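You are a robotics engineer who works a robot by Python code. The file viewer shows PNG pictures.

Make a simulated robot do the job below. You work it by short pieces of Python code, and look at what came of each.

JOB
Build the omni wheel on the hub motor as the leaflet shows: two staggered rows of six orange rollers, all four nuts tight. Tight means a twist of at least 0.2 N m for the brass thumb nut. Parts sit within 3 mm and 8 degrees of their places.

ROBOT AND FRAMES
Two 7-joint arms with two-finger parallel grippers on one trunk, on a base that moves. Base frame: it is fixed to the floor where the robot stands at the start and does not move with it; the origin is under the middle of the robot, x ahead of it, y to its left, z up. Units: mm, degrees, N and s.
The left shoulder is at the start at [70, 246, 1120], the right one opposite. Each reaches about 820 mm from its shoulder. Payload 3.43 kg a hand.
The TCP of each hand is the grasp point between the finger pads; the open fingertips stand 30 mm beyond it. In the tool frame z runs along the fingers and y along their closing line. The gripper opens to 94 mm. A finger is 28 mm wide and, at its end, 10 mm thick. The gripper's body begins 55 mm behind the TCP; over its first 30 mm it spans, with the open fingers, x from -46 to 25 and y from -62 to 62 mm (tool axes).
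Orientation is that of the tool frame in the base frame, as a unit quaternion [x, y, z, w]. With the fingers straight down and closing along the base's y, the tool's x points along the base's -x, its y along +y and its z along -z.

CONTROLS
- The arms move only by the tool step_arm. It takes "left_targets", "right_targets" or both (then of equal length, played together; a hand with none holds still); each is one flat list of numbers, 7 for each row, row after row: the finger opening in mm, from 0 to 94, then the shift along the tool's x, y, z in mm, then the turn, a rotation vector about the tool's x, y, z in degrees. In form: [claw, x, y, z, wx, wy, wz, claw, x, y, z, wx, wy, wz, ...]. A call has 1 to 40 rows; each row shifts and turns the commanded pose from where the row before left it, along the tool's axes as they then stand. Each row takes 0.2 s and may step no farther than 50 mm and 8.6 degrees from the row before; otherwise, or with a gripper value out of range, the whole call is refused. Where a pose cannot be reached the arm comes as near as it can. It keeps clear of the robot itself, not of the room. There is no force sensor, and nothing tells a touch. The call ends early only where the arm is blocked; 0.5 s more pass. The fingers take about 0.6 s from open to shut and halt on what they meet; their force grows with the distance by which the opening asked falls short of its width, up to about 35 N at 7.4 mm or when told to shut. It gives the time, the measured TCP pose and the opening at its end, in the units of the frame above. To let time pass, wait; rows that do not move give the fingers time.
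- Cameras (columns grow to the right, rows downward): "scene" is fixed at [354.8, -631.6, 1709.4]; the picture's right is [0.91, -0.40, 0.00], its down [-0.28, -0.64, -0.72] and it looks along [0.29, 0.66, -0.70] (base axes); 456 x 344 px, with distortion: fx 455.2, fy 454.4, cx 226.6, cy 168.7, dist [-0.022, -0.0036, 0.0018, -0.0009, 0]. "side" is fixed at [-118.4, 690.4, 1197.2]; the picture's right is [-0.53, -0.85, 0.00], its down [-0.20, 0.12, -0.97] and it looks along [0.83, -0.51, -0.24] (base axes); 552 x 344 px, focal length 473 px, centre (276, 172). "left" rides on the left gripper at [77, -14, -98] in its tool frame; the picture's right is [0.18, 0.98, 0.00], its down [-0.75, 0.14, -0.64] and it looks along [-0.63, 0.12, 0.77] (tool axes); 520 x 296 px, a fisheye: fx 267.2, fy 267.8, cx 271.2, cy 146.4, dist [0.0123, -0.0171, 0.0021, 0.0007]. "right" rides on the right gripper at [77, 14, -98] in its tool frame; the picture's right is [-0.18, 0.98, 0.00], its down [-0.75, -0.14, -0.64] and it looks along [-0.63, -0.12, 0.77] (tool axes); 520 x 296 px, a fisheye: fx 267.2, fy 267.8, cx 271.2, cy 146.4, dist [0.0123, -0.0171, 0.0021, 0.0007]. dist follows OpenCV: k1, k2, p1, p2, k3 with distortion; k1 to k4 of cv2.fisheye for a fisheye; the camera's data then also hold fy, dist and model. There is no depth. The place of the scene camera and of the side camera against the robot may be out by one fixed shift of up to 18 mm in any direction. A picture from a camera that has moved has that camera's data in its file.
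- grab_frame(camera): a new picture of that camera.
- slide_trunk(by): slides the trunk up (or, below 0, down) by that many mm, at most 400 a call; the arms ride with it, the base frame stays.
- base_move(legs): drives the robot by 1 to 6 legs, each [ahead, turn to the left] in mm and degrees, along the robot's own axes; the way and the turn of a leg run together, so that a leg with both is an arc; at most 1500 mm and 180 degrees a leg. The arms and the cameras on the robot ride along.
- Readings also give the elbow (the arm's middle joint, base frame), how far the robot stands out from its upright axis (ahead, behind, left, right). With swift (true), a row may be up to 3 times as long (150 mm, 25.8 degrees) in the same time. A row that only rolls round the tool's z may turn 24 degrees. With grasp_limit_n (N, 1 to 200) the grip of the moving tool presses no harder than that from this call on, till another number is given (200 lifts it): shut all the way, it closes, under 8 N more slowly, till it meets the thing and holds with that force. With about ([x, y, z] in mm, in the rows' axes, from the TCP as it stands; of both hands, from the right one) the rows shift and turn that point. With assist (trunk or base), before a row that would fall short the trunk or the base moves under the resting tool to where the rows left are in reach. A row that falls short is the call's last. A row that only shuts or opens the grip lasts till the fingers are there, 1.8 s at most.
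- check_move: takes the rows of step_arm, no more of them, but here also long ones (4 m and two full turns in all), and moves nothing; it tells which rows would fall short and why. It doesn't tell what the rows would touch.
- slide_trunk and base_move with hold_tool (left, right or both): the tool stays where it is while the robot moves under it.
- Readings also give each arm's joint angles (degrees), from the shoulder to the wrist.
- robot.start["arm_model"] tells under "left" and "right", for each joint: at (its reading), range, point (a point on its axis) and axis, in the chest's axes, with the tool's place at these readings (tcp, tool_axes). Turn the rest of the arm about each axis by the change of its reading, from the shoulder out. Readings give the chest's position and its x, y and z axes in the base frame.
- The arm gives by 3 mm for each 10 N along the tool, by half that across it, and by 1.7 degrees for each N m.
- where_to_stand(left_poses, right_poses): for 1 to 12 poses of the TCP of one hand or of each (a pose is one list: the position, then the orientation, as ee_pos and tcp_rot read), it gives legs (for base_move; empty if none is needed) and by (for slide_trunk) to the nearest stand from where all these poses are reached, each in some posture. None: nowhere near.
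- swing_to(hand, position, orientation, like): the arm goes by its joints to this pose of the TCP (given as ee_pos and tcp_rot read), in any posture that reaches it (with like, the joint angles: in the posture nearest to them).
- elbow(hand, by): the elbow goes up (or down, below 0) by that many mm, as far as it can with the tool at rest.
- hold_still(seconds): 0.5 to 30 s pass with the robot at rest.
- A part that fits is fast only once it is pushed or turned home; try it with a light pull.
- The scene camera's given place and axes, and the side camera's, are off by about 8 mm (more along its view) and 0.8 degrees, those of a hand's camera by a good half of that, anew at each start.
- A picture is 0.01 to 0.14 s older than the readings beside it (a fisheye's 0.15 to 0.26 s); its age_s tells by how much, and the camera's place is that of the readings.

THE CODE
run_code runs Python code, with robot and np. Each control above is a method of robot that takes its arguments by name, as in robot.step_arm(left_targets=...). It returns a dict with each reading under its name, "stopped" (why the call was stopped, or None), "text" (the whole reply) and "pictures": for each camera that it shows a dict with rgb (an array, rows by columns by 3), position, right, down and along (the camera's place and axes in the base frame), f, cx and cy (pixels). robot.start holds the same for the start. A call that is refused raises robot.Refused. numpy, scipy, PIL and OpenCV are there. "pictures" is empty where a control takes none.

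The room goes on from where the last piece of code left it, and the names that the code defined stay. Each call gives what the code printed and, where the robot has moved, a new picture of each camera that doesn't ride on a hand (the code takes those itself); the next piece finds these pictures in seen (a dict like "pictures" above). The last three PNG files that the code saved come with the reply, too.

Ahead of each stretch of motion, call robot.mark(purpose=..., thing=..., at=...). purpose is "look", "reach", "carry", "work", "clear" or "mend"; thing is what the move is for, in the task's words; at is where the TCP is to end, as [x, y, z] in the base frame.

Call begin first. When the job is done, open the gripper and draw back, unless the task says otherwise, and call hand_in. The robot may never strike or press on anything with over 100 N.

Request:
begin()

```text
The code runs in /workdir/runs/start0.
clock: 0.0
left_ee_pos: [531.1, 260.7, 1062.3]
left_tcp_rot: [0.0, 1.0, 0.0, 0.0]
left_opening: 94.4
left_joint angles: [153.1, 20.3, 16.0, 91.5, -4.1, -80.6, 39.7]
left_elbow: [216.7, 337.3, 1351.4]
right_ee_pos: [456.8, -519.0, 1092.4]
right_tcp_rot: [-0.001, 1.0, 0.0, 0.0]
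right_opening: 94.2
right_joint angles: [153.3, 6.1, -41.1, 85.4, 37.9, -84.0, -20.1]
right_elbow: [219.3, -299.3, 1364.4]
trunk travel left (down, up): [-700.0, 140.0]
robot x, y, heading: [-1.0, 1.2, -0.0]
stands out: [590.0, 272.0, 408.0, 581.0]
chest position: [2.2, -0.0, 1120.3]
chest axes: [[1.0, 0.0, -0.0001], [0.0, 1.0, 0.0001], [0.0001, -0.0001, 1.0]]
at 0 s; pictures: scene, side
```

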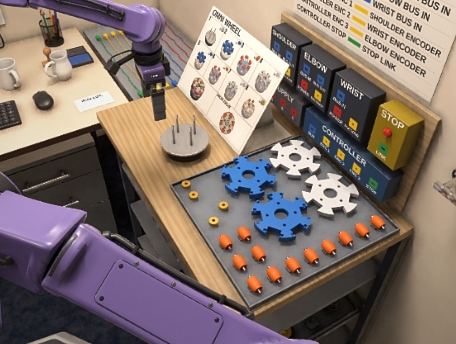

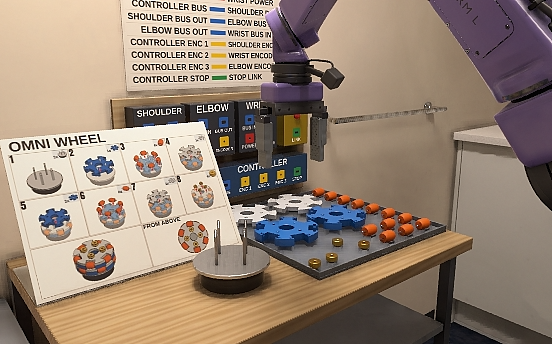

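```python
import numpy as np, cv2, os, json
from PIL import Image
print(robot.start.keys())
for k,v in robot.start.items():
    if k not in('pictures',): print(k, v)
P={}
for c in ['scene','side','left','right']:
    r=robot.grab_frame(camera=c)
    P[c]=r['pictures'][c]
    print(c,{k:(v if k!='rgb' else v.shape) for k,v in P[c].items()})
def up(img,s=3,box=None):
    if box: img=img[box[1]:box[3],box[0]:box[2]]
    return cv2.resize(img,None,fx=s,fy=s,interpolation=cv2.INTER_CUBIC)
def save(img,n): Image.fromarray(img).save(n)
save(up(P['side']['rgb'],5,(0,110,260,320)),'a.png')
save(up(P['left']['rgb'],3),'b.png')
save(up(P['right']['rgb'],3),'c.png')
```

```text
dict_keys(['stopped', 'text', 'clock', 'left_ee_pos', 'left_tcp_rot', 'left_opening', 'left_joint angles', 'left_elbow', 'right_ee_pos', 'right_tcp_rot', 'right_opening', 'right_joint angles', 'right_elbow', 'trunk travel left (down, up)', 'robot x, y, heading', 'stands out', 'chest position', 'chest axes', 'pictures', 'arm_model'])
stopped None
text clock: 0.0
left_ee_pos: [531.1, 260.7, 1062.3]
left_tcp_rot: [0.0, 1.0, 0.0, 0.0]
left_opening: 94.4
left_joint angles: [153.1, 20.3, 16.0, 91.5, -4.1, -80.6, 39.7]
left_elbow: [216.7, 337.3, 1351.4]
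right_ee_pos: [456.8, -519.0, 1092.4]
right_tcp_rot: [-0.001, 1.0, 0.0, 0.0]
right_opening: 94.2
right_joint angles: [153.3, 6.1, -41.1, 85.4, 37.9, -84.0, -20.1]
right_elbow: [219.3, -299.3, 1364.4]
trunk travel left (down, up): [-700.0, 140.0]
robot x, y, heading: [-1.0, 1.2, -0.0]
stands out: [590.0, 272.0, 408.0, 581.0]
chest position: [2.2, -0.0, 1120.3]
chest axes: [[1.0, 0.0, -0.0001], [0.0, 1.0, 0.0001], [0.0001, -0.0001, 1.0]]
clock 0.0
left_ee_pos [531.1, 260.7, 1062.3]
left_tcp_rot [0.0, 1.0, 0.0, 0.0]
left_opening 94.4
left_joint angles [153.1, 20.3, 16.0, 91.5, -4.1, -80.6, 39.7]
left_elbow [216.7, 337.3, 1351.4]
right_ee_pos [456.8, -519.0, 1092.4]
right_tcp_rot [-0.001, 1.0, 0.0, 0.0]
right_opening 94.2
right_joint angles [153.3, 6.1, -41.1, 85.4, 37.9, -84.0, -20.1]
right_elbow [219.3, -299.3, 1364.4]
trunk travel left (down, up) [-700.0, 140.0]
robot x, y, heading [-1.0, 1.2, -0.0]
stands out [590.0, 272.0, 408.0, 581.0]
chest position [2.2, -0.0, 1120.3]
chest axes [[1.0, 0.0, -0.0001], [0.0, 1.0, 0.0001], [0.0001, -0.0001, 1.0]]
arm_model {'left': {'at': [153.09, 20.33, 15.97, 91.5, -4.06, -80.64, 39.73], 'range': [[-66.0, 170.0], [-23.0, 147.0], [-147.0, 147.0], [2.0, 144.0], [-164.0, 164.0], [-164.0, 164.0], [-172.0, 172.0]], 'point': [[69.8, 177.1, 0.1], [69.8, 246.3, 0.1], [106.7, 276.5, 72.7], [219.4, 339.3, 231.8], [327.9, 320.8, 216.6], [530.1, 260.1, 132.0], [530.1, 260.1, 77.0]], 'axis': [[0.0, -1.0, 0.0001], [-0.8918, 0.0, 0.4525], [-0.4243, -0.3474, -0.8362], [0.0942, 0.9015, -0.4224], [-0.8892, 0.267, 0.3716], [-0.5536, -0.666, 0.5], [-0.0005, 0.0001, 1.0]], 'slides': [False, False, False, False, False, False, False], 'tcp': [530.2, 260.1, -58.0], 'tool_axes': [[-1.0, -0.0002, -0.0005], [-0.0002, 1.0, -0.0001], [0.0005, -0.0001, -1.0]]}, 'right':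 {'at': [153.31, 6.15, -41.07, 85.36, 37.89, -84.0, -20.05], 'range': [[-66.0, 170.0], [-23.0, 147.0], [-147.0, 147.0], [2.0, 144.0], [-164.0, 164.0], [-164.0, 164.0], [-172.0, 172.0]], 'point': [[69.8, -177.0, 0.1], [69.8, -246.2, 0.1], [108.6, -255.5, 77.3], [218.1, -296.6, 245.4], [302.2, -368.8, 237.5], [455.9, -518.8, 162.9], [456.0, -518.9, 107.9]], 'axis': [[0.0, -1.0, 0.0001], [0.8935, 0.0, -0.449], [0.4464, -0.1071, 0.8884], [0.6233, 0.7496, -0.2228], [0.6761, -0.6597, -0.3281], [-0.2968, -0.8136, -0.5], [0.0003, -0.0003, -1.0]], 'slides': [False, False, False, False, False, False, False], 'tcp': [456.0, -518.9, -27.1], 'tool_axes': [[-1.0, 0.0, -0.0003], [0.0, 1.0, -0.0003], [0.0003, -0.0003, -1.0]]}}
scene {'position': array([ 354.8, -631.6, 1709.4]), 'right': array([ 0.9144, -0.4049,  0.    ]), 'down': array([-0.2822, -0.6372, -0.7171]), 'along': array([ 0.2904,  0.6557, -0.6969]), 'f': 455.2, 'cx': 226.6, 'cy': 168.7, 'fy': 454.4, 'dist': array([-0.022 , -0.0036,  0.0018, -0.0009,  0.    ]), 'model': 'radial', 'age_s': 0.094, 'rgb': (344, 456, 3)}
side {'position': array([-118.4,  690.4, 1197.2]), 'right': array([-0.5265, -0.8502,  0.    ]), 'down': array([-0.2001,  0.1239, -0.9719]), 'along': array([ 0.8263, -0.5117, -0.2353]), 'f': 472.6, 'cx': 276.0, 'cy': 172.0, 'age_s': 0.076, 'rgb': (344, 552, 3)}
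left {'position': array([ 453.6,  244.7, 1159.7]), 'right': array([-1.835e-01,  9.830e-01,  7.000e-04]), 'down': array([0.7543, 0.1404, 0.6413]), 'along': array([ 0.6303,  0.1182, -0.7673]), 'f': 267.2, 'cx': 271.2, 'cy': 146.4, 'fy': 267.8, 'dist': array([ 0.0123, -0.0171,  0.0021,  0.0007]), 'model': 'fisheye', 'age_s': 0.212, 'rgb': (296, 520, 3)}
right {'position': array([ 379.3, -503.8, 1190.5]), 'right': array([1.856e-01, 9.826e-01, 2.000e-04]), 'down': array([ 0.7531, -0.1423,  0.6424]), 'along': array([ 0.6312, -0.1191, -0.7665]), 'f': 267.2, 'cx': 271.2, 'cy': 146.4, 'fy': 267.8, 'dist': array([ 0.0123, -0.0171,  0.0021,  0.0007]), 'model': 'fisheye', 'age_s': 0.174, 'rgb': (296, 520, 3)}
at 0 s; pictures: a.png, b.png, c.png
```

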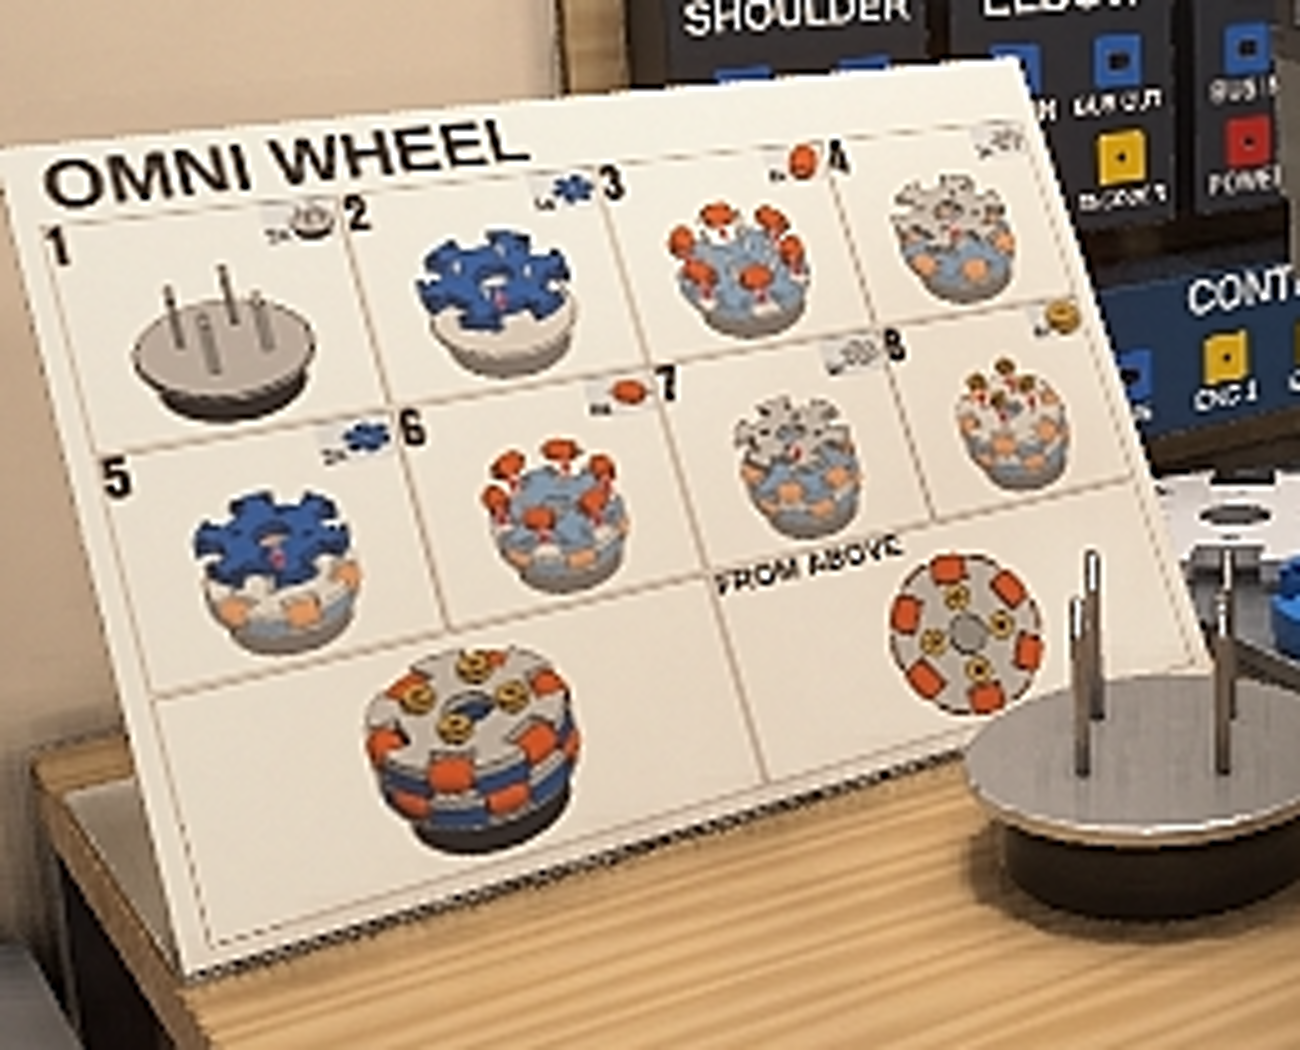

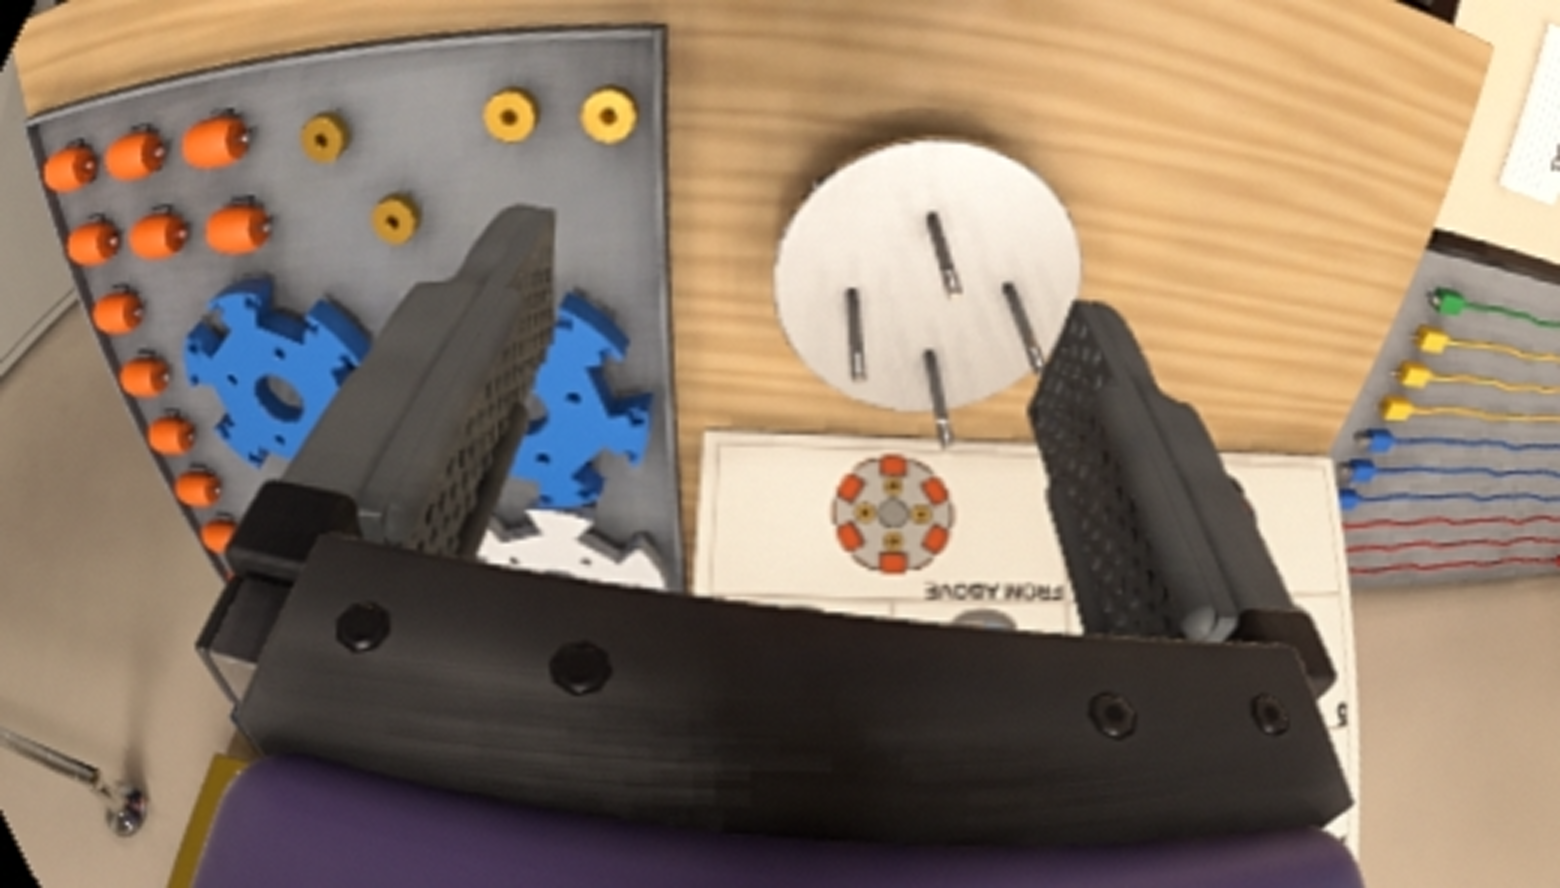

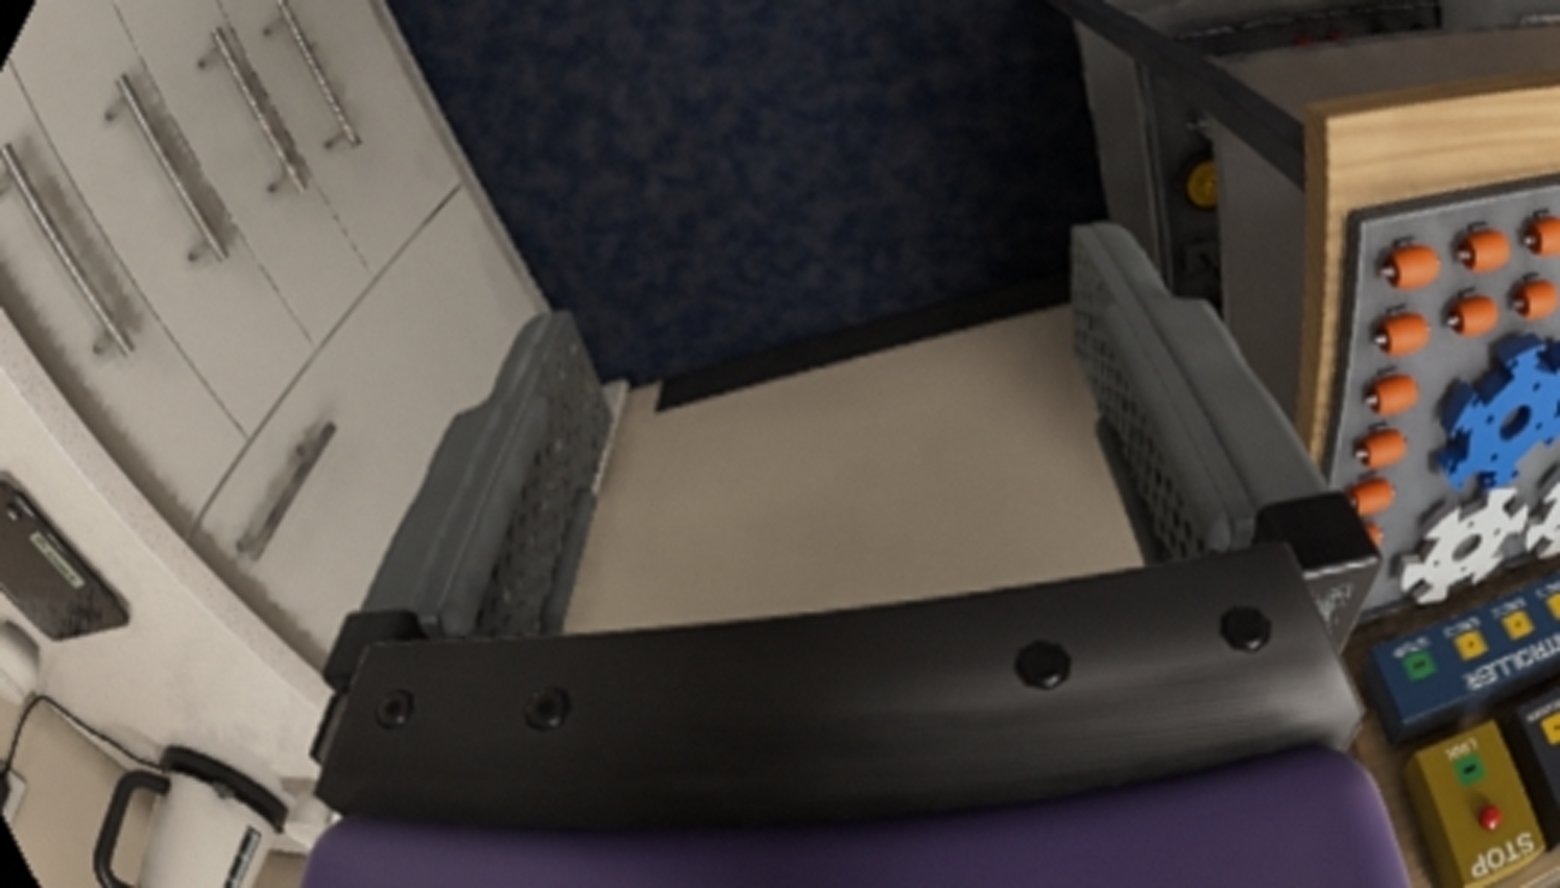

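```python
save(up(P['scene']['rgb'],6,(150,100,410,320)),'a.png')
save(up(P['side']['rgb'],6,(185,175,455,305)),'b.png')
save(up(P['scene']['rgb'],8,(170,0,295,160)),'c.png')
```

```text
at 0 s; pictures: a.png, b.png, c.png
```

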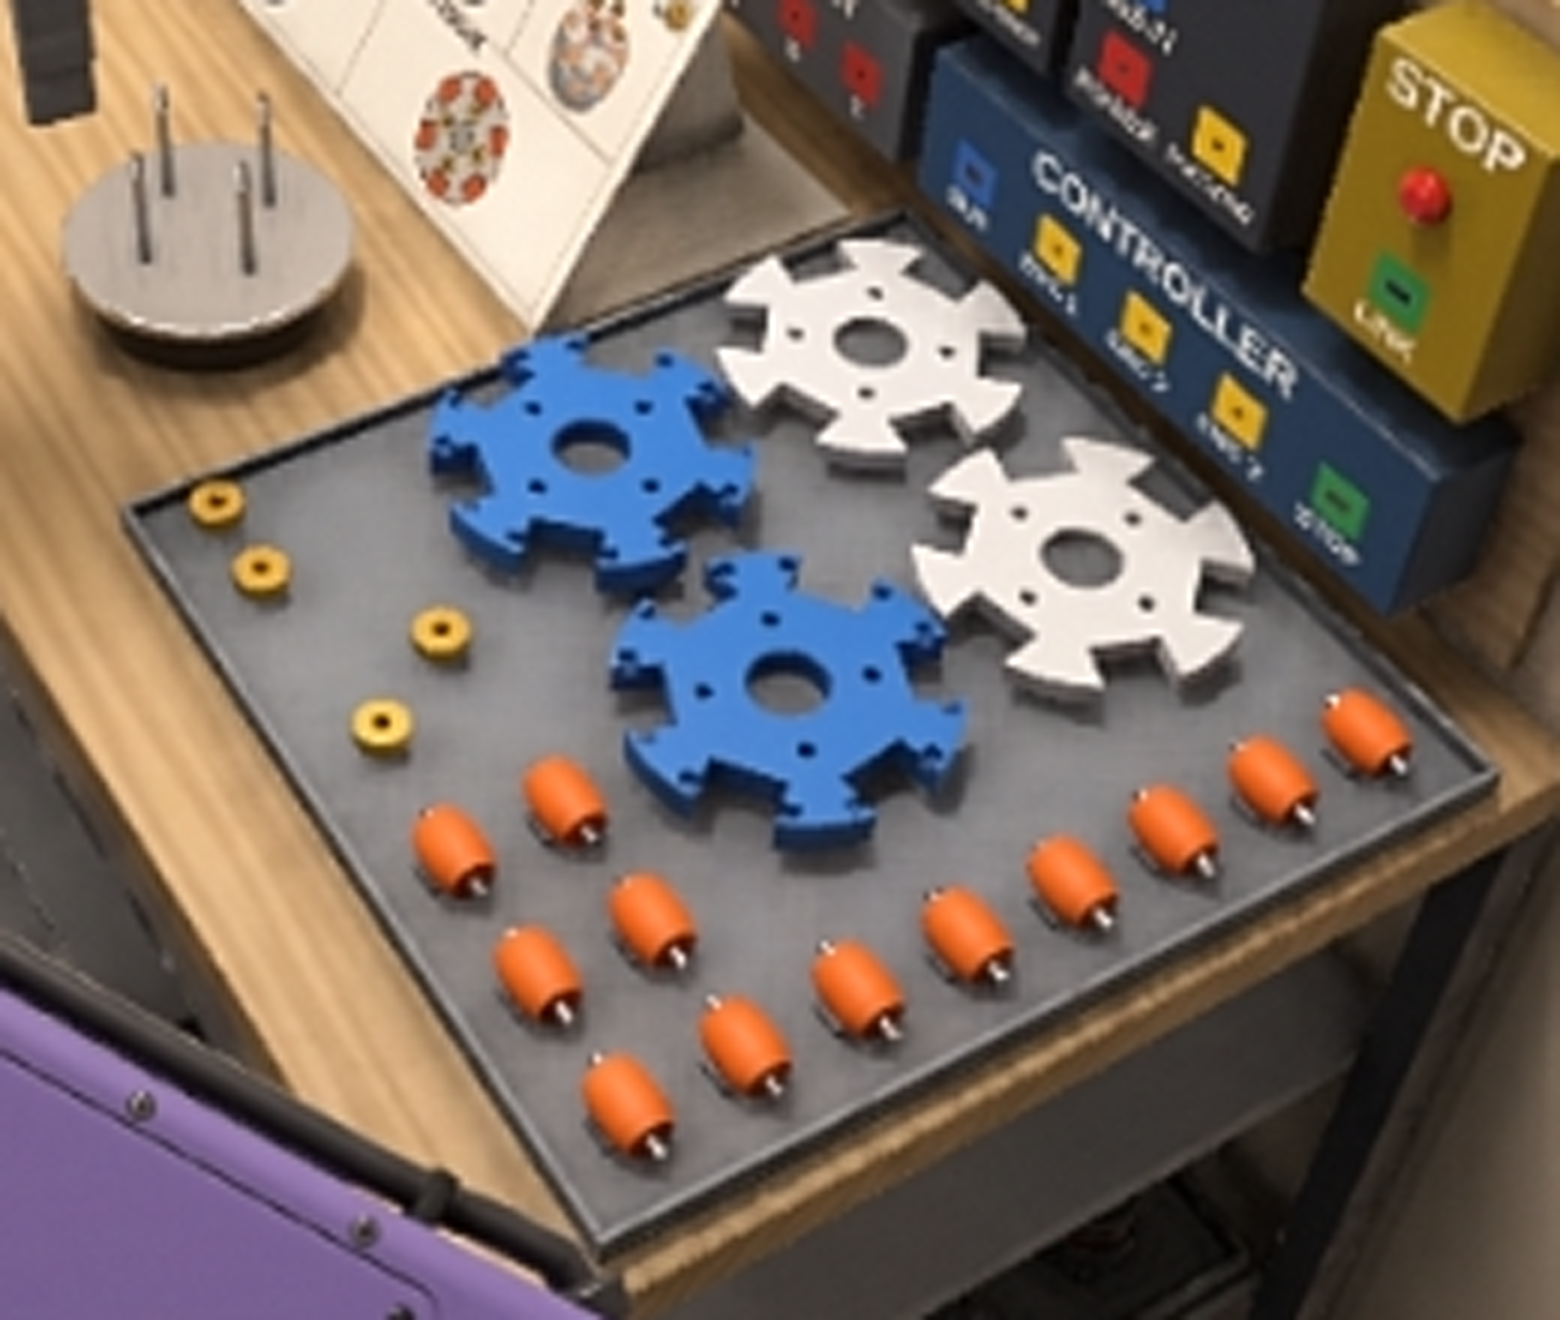

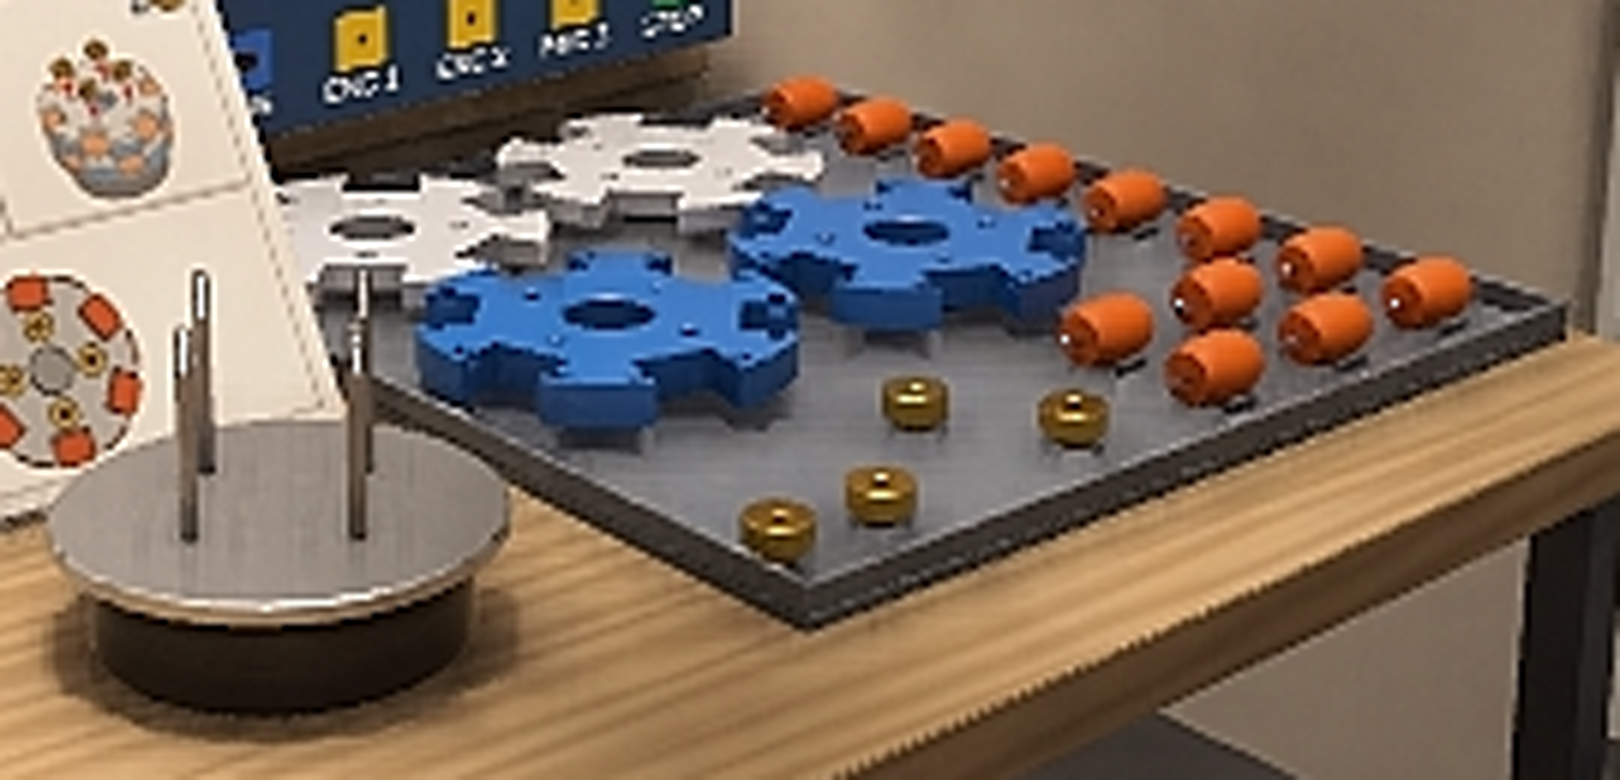

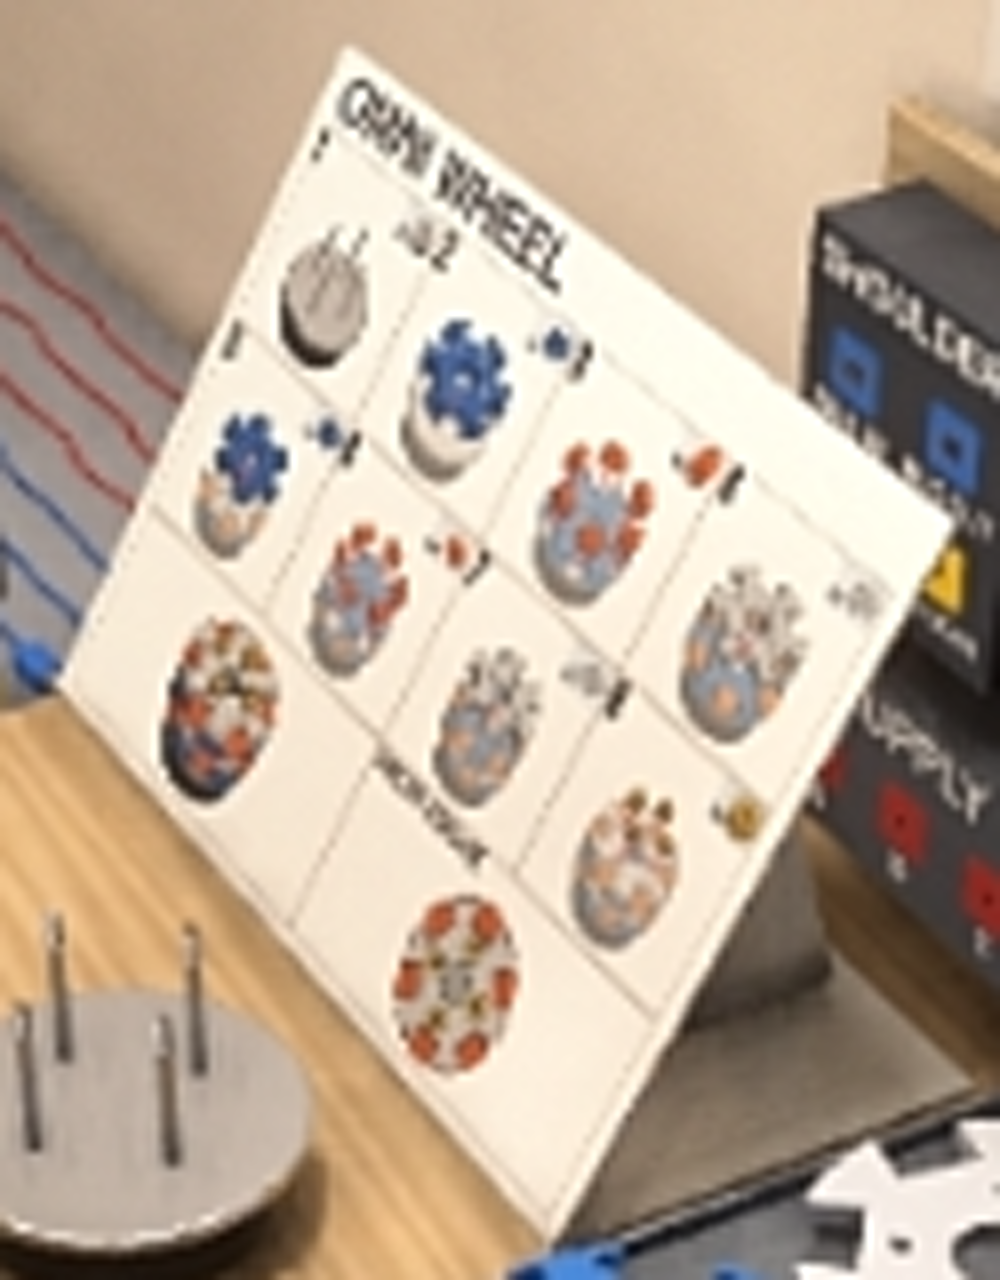

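```python
from scipy.spatial.transform import Rotation as Rot
from scipy.optimize import least_squares
def camR(c): return np.array([c['right'],c['down'],c['along']],float)
def proj(c,X):
    X=np.atleast_2d(np.array(X,float)); q=(X-c['position'])@camR(c).T
    m=c.get('model'); fy=c.get('fy',c['f'])
    if m=='fisheye':
        r=np.hypot(q[:,0],q[:,1]); th=np.arctan2(r,q[:,2]); k=c['dist']
        td=th*(1+k[0]*th**2+k[1]*th**4+k[2]*th**6+k[3]*th**8)
        s=td/np.maximum(r,1e-9); x=q[:,0]*s; y=q[:,1]*s
    else:
        x=q[:,0]/q[:,2]; y=q[:,1]/q[:,2]
        if m=='radial':
            k1,k2,p1,p2,k3=c['dist']; r2=x*x+y*y; d=1+k1*r2+k2*r2**2+k3*r2**3
            x,y=x*d+2*p1*x*y+p2*(r2+2*x*x), y*d+p1*(r2+2*y*y)+2*p2*x*y
    return np.stack([c['f']*x+c['cx'],fy*y+c['cy']],1)
def ray(c,uv):
    uv=np.atleast_2d(np.array(uv,float)); m=c.get('model'); fy=c.get('fy',c['f'])
    x=(uv[:,0]-c['cx'])/c['f']; y=(uv[:,1]-c['cy'])/fy
    if m=='fisheye':
        td=np.hypot(x,y); th=td.copy(); k=c['dist']
        for _ in range(20): th=td/(1+k[0]*th**2+k[1]*th**4+k[2]*th**6+k[3]*th**8)
        s=np.sin(th)/np.maximum(td,1e-9); d=np.stack([x*s,y*s,np.cos(th)],1)
    else:
        if m=='radial':
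            K=np.array([[c['f'],0,c['cx']],[0,fy,c['cy']],[0,0,1]])
            p=cv2.undistortPoints(uv.reshape(-1,1,2),K,np.array(c['dist'],float)).reshape(-1,2); x,y=p[:,0],p[:,1]
        d=np.stack([x,y,np.ones_like(x)],1)
    d=d@camR(c); return d/np.linalg.norm(d,axis=1,keepdims=True)
def onz(c,uv,z):
    d=ray(c,uv); t=(z-c['position'][2])/d[:,2]; return c['position']+d*t[:,None]
def tri(obs):
    A=np.zeros((3,3)); b=np.zeros(3)
    for c,uv in obs:
        d=ray(c,uv)[0]; M=np.eye(3)-np.outer(d,d); A+=M; b+=M@c['position']
    X=np.linalg.solve(A,b)
    return X,[np.round(proj(c,X)[0]-uv,1) for c,uv in obs]
def U(x,y,s,o=(0,0)): return np.array([(x+.5)/s-.5+o[0],(y+.5)/s-.5+o[1]])
sc=lambda x,y:U(x,y,6,(150,100)); sd=lambda x,y:U(x,y,6,(185,175)); lf=lambda x,y:U(x,y,3)
S,D,L,Rr=P['scene'],P['side'],P['left'],P['right']
pts={
'nut1':[(S,sc(216,500)),(D,sd(778,514)),(L,lf(609,116))],
'nut2':[(S,sc(261,567)),(D,sd(880,481)),(L,lf(510,117))],
'nut3':[(S,sc(441,629)),(D,sd(915,390)),(L,lf(393,221))],
'nut4':[(S,sc(382,721)),(D,sd(1074,404)),(L,lf(322,139))],
'b1':[(S,sc(591,443)),(D,sd(609,313))],
'b2':[(S,sc(789,680)),(D,sd(906,230)),(L,lf(279,399)),(Rr,lf(1516,422))],
'w1':[(S,sc(871,342)),(D,sd(371,228))],
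'w2':[(S,sc(1081,557)),(D,sd(660,158)),(Rr,lf(1467,545))],
'stud_near_base':[(S,sc(146,262)),(D,sd(358,538)),(L,lf(932,215))],
'stud_left_base':[(S,sc(168,195)),(D,sd(189,541)),(L,lf(1008,286))],
'stud_far_base':[(S,sc(270,205)),(D,sd(207,472)),(L,lf(930,353))],
'stud_right_base':[(S,sc(250,272)),(D,sd(366,470)),(L,lf(852,291))],
'stud_near_top':[(S,sc(137,155)),(D,sd(356,322)),(L,lf(955,292))],
'stud_left_top':[(S,sc(161,88)),(D,sd(181,327)),(L,lf(1040,371))],
'stud_far_top':[(S,sc(263,93)),(D,sd(200,270)),(L,lf(947,446))],
'stud_right_top':[(S,sc(243,163)),(D,sd(363,268)),(L,lf(858,378))],
'traycorner':[(S,sc(124,512)),(D,sd(808,592)),(L,lf(664,27))],
'traycorner2':[(S,sc(603,1247)),(D,sd(1565,305)),(L,lf(28,121)),(Rr,lf(1352,213))],
}
for k,o in pts.items():
    X,e=tri(o); print(k,X.round(1),e)
```

```text
nut1 [578.7 178.9 821.8] [array([-5.2,  7.1]), array([-3.6, -5.6]), array([2.1, 8.4])]
nut2 [583.1 133.2 821.7] [array([-5.2,  7.1]), array([-3.5, -5.6]), array([2.6, 7.7])]
nut3 [642.2  69.3 820.5] [array([-4.7,  7.2]), array([-2.8, -5. ]), array([2.9, 6.5])]
nut4 [598.6  32.7 822.6] [array([-5.3,  7.1]), array([-3.2, -5.3]), array([2.8, 6.5])]
b1 [752.5 137.3 830.2] [array([-2.2,  5.7]), array([-5. , -5.3])]
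b2 [759.8 -21.8 831.8] [array([-4.8,  6.7]), array([-2.1, -4.3]), array([2.7, 4.5]), array([-0.8,  0.7])]
w1 [910.2 154.  821.5] [array([-1.5,  4.9]), array([-3.7, -4.4])]
w2 [919.8  -1.3 823.3] [array([-3.7,  4.6]), array([-3.5, -3.5]), array([-1.3,  1.4])]
stud_near_base [597.2 324.3 839.2] [array([-5.1,  6.8]), array([-4.1, -4.9]), array([-0.2, 10.1])]
stud_left_base [624.7 368.7 837.8] [array([-4.7,  6.6]), array([-4.5, -4.8]), array([-0.9,  9.1])]
stud_far_base [669.2 342.1 837.1] [array([-4.3,  6.6]), array([-4.4, -4.1]), array([-0.9,  8.5])]
stud_right_base [641.7 297.8 838.4] [array([-4.6,  6.8]), array([-3.9, -4.3]), array([-0. ,  9.2])]
stud_near_top [598.8 323.3 906.3] [array([-5. ,  6.6]), array([-4.4, -4.1]), array([-1.8, 11.9])]
stud_left_top [627.1 368.3 904.5] [array([-4.6,  6.5]), array([-4.7, -4. ]), array([-2.2, 10.5])]
stud_far_top [671.  342.1 905. ] [array([-3.9,  6.9]), array([-4.7, -4. ]), array([-1.3,  9.1])]
stud_right_top [643.4 297.2 905.4] [array([-4.2,  6.9]), array([-4.2, -3.9]), array([-0.7, 10.3])]
traycorner [538.7 196.9 814.8] [array([-6.1,  6.8]), array([-4. , -5.7]), array([1.2, 9.7])]
traycorner2 [ 583.4 -215.3  813. ] [array([-4.4,  8.7]), array([-2.5, -3.1]), array([2.2, 3. ]), array([3.2, 1.9])]
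at 0 s; pictures: none, as the robot has not moved
```

```python
def adj(c,p):
    c=dict(c); R=Rot.from_rotvec(np.radians(p[3:6])).as_matrix()
    c['position']=np.array(c['position'])+p[:3]
    for k in('right','down','along'): c[k]=R@np.array(c[k])
    return c
names=list(pts); cams=[S,D,L,Rr]
ci=lambda c:[i for i,x in enumerate(cams) if x is c][0]
X0=np.array([tri(pts[k])[0] for k in names])
def res(v):
    sh=v[:3]; cp=v[3:27].reshape(4,6).copy(); X=v[27:].reshape(-1,3)
    r=[sh/9]+[cp[i,:3]/(5 if i<2 else 2.7) for i in range(4)]+[cp[i,3:]/(.5 if i<2 else .3) for i in range(4)]
    cp[:2,:3]+=sh
    cc=[adj(c,p) for c,p in zip(cams,cp)]
    for k,x in zip(names,X):
        for c,uv in pts[k]: r.append((proj(cc[ci(c)],x)[0]-uv)/.4)
    return np.concatenate(r)
o=least_squares(res,np.r_[np.zeros(27),X0.ravel()],loss='soft_l1')
v=o.x; print(v[:3].round(1)); cp=v[3:27].reshape(4,6).copy(); print(cp.round(2)); cp[:2,:3]+=v[:3]
for k,x in zip(names,v[27:].reshape(-1,3)): print(k,x.round(1))
print(np.abs(o.fun[27:]).max()*.4, np.std(o.fun[27:])*.4)
S1,D1,L1,R1=[adj(c,p) for c,p in zip(cams,cp)]
def topview(c,z,x0,x1,y0,y1,s=3,img=None):
    # picture: up = +x, left = +y
    xs=np.arange(x1,x0,-1/s); ys=np.arange(y1,y0,-1/s)
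    XX,YY=np.meshgrid(xs,ys,indexing='ij')
    uv=proj(c,np.stack([XX.ravel(),YY.ravel(),np.full(XX.size,z)],1)).astype(np.float32).reshape(*XX.shape,2)
    return cv2.remap(c['rgb'] if img is None else img,uv[...,0],uv[...,1],cv2.INTER_CUBIC)
def grid(im,x0,x1,y0,y1,s,step=20):
    im=im.copy()
    for x in np.arange(np.ceil(x0/step)*step,x1,step):
        r=int(round((x1-x)*s)); cv2.line(im,(0,r),(12,r),(255,255,0),1); cv2.putText(im,str(int(x)),(14,r+4),0,.4,(255,255,0),1)
    for y in np.arange(np.ceil(y0/step)*step,y1,step):
        r=int(round((y1-y)*s)); cv2.line(im,(r,0),(r,12),(255,255,0),1); cv2.putText(im,str(int(y)),(r-10,24),0,.4,(255,255,0),1)
    return im
zb=v[27:].reshape(-1,3)[4,2]
save(grid(topview(S1,zb,520,1020,-240,230,3),520,1020,-240,230,3),'a.png')
```

```text
[-3.2 -9.5  0.3]
[[ -3.01 -15.72  -0.1   -0.1    0.28   1.58]
 [  1.74   3.28   0.18  -0.05  -0.53  -0.02]
 [ -0.21  -1.36   0.49  -0.08  -0.02   0.1 ]
 [  0.5    2.42  -0.52  -0.11   0.17  -0.06]]
nut1 [566.7 173.6 823.1]
nut2 [572.1 127.6 822.3]
nut3 [631.3  64.4 821.9]
nut4 [589.2  26.5 822.3]
b1 [731.4 131.9 833.7]
b2 [750.5 -26.4 833.6]
w1 [886.  150.1 827.4]
w2 [904.   -8.2 828. ]
stud_near_base [580.9 318.4 843.8]
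stud_left_base [607.1 361.9 843.6]
stud_far_base [649.9 335.9 844.2]
stud_right_base [624.4 292.4 844. ]
stud_near_top [580.9 317.9 911.6]
stud_left_top [607.9 361.5 910.6]
stud_far_top [650.5 335.7 911.6]
stud_right_top [624.7 292.2 911.2]
traycorner [526.1 191.8 815.6]
traycorner2 [ 577.8 -223.   814.1]
0.7856016154092629 0.18624314573239975
at 0 s; pictures: a.png
```

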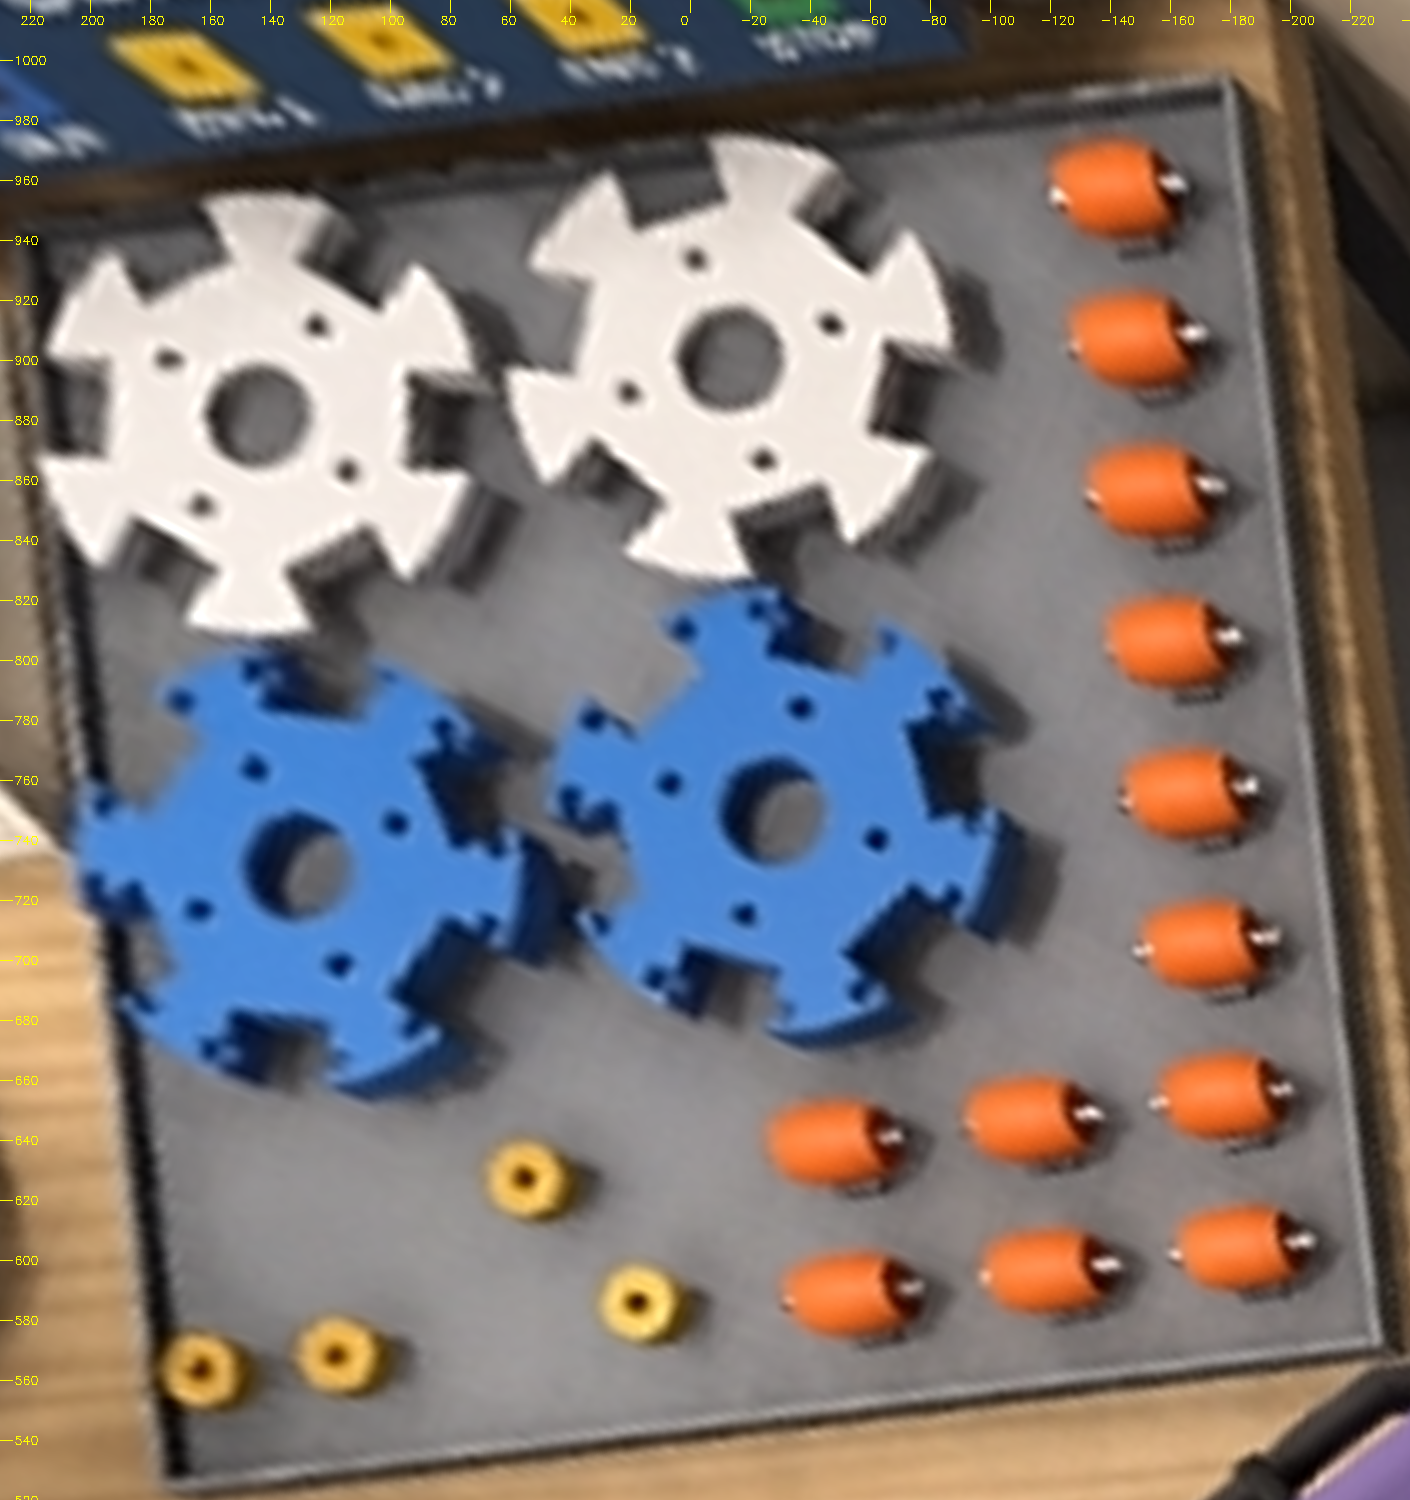

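```python
save(up(P['scene']['rgb'],3),'a.png'); save(up(P['side']['rgb'],3),'b.png')
def Rz(a): return Rot.from_euler('z',a,degrees=True)
Q0=Rot.from_quat([0,1,0,0])
def down(yaw): return Rz(yaw)*Q0
def pose(p,R): return list(map(float,p))+list(R.as_quat())
ps=[pose([615,327,900],down(0)),pose([886,150,850],down(0)),pose([904,-8,850],down(0)),pose([957,-140,850],down(97)),pose([600,-180,850],down(97)),pose([567,173,850],down(0))]
print(robot.where_to_stand(left_poses=ps))
print(robot.where_to_stand(left_poses=ps[:3]))
print(robot.where_to_stand(left_poses=ps[:2],right_poses=ps[2:5]))
print(robot.where_to_stand(right_poses=ps))
for uv in [(30,340),(60,332),(90,343)]:
    print([onz(S1,uv,z)[0].round() for z in (200,300,400,600)])
```

```text
{'stopped': None, 'text': 'legs: [[0.0, -18.4], [237.2, 0.0], [0.0, -41.6]]\nby: 100.0', 'legs': [[0.0, -18.4], [237.2, 0.0], [0.0, -41.6]], 'by': 100.0, 'pictures': {}}
{'stopped': None, 'text': 'legs: [[0.0, -33.7], [270.4, 0.0], [0.0, 3.7]]\nby: 0.0', 'legs': [[0.0, -33.7], [270.4, 0.0], [0.0, 3.7]], 'by': 0.0, 'pictures': {}}
{'stopped': None, 'text': 'legs: None\nby: None', 'legs': None, 'by': None, 'pictures': {}}
{'stopped': None, 'text': 'legs: [[0.0, 18.4], [237.2, 0.0], [0.0, 41.6]]\nby: 100.0', 'legs': [[0.0, 18.4], [237.2, 0.0], [0.0, 41.6]], 'by': 100.0, 'pictures': {}}
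[array([-17., 251., 200.]), array([  8., 191., 300.]), array([ 32., 131., 400.]), array([ 80.,  10., 600.])]
[array([ 84., 242., 200.]), array([101., 182., 300.]), array([119., 122., 400.]), array([154.,   3., 600.])]
[array([174., 162., 200.]), array([185., 108., 300.]), array([197.,  54., 400.]), array([220., -55., 600.])]
at 0 s; pictures: scene, side, a.png, b.png
```

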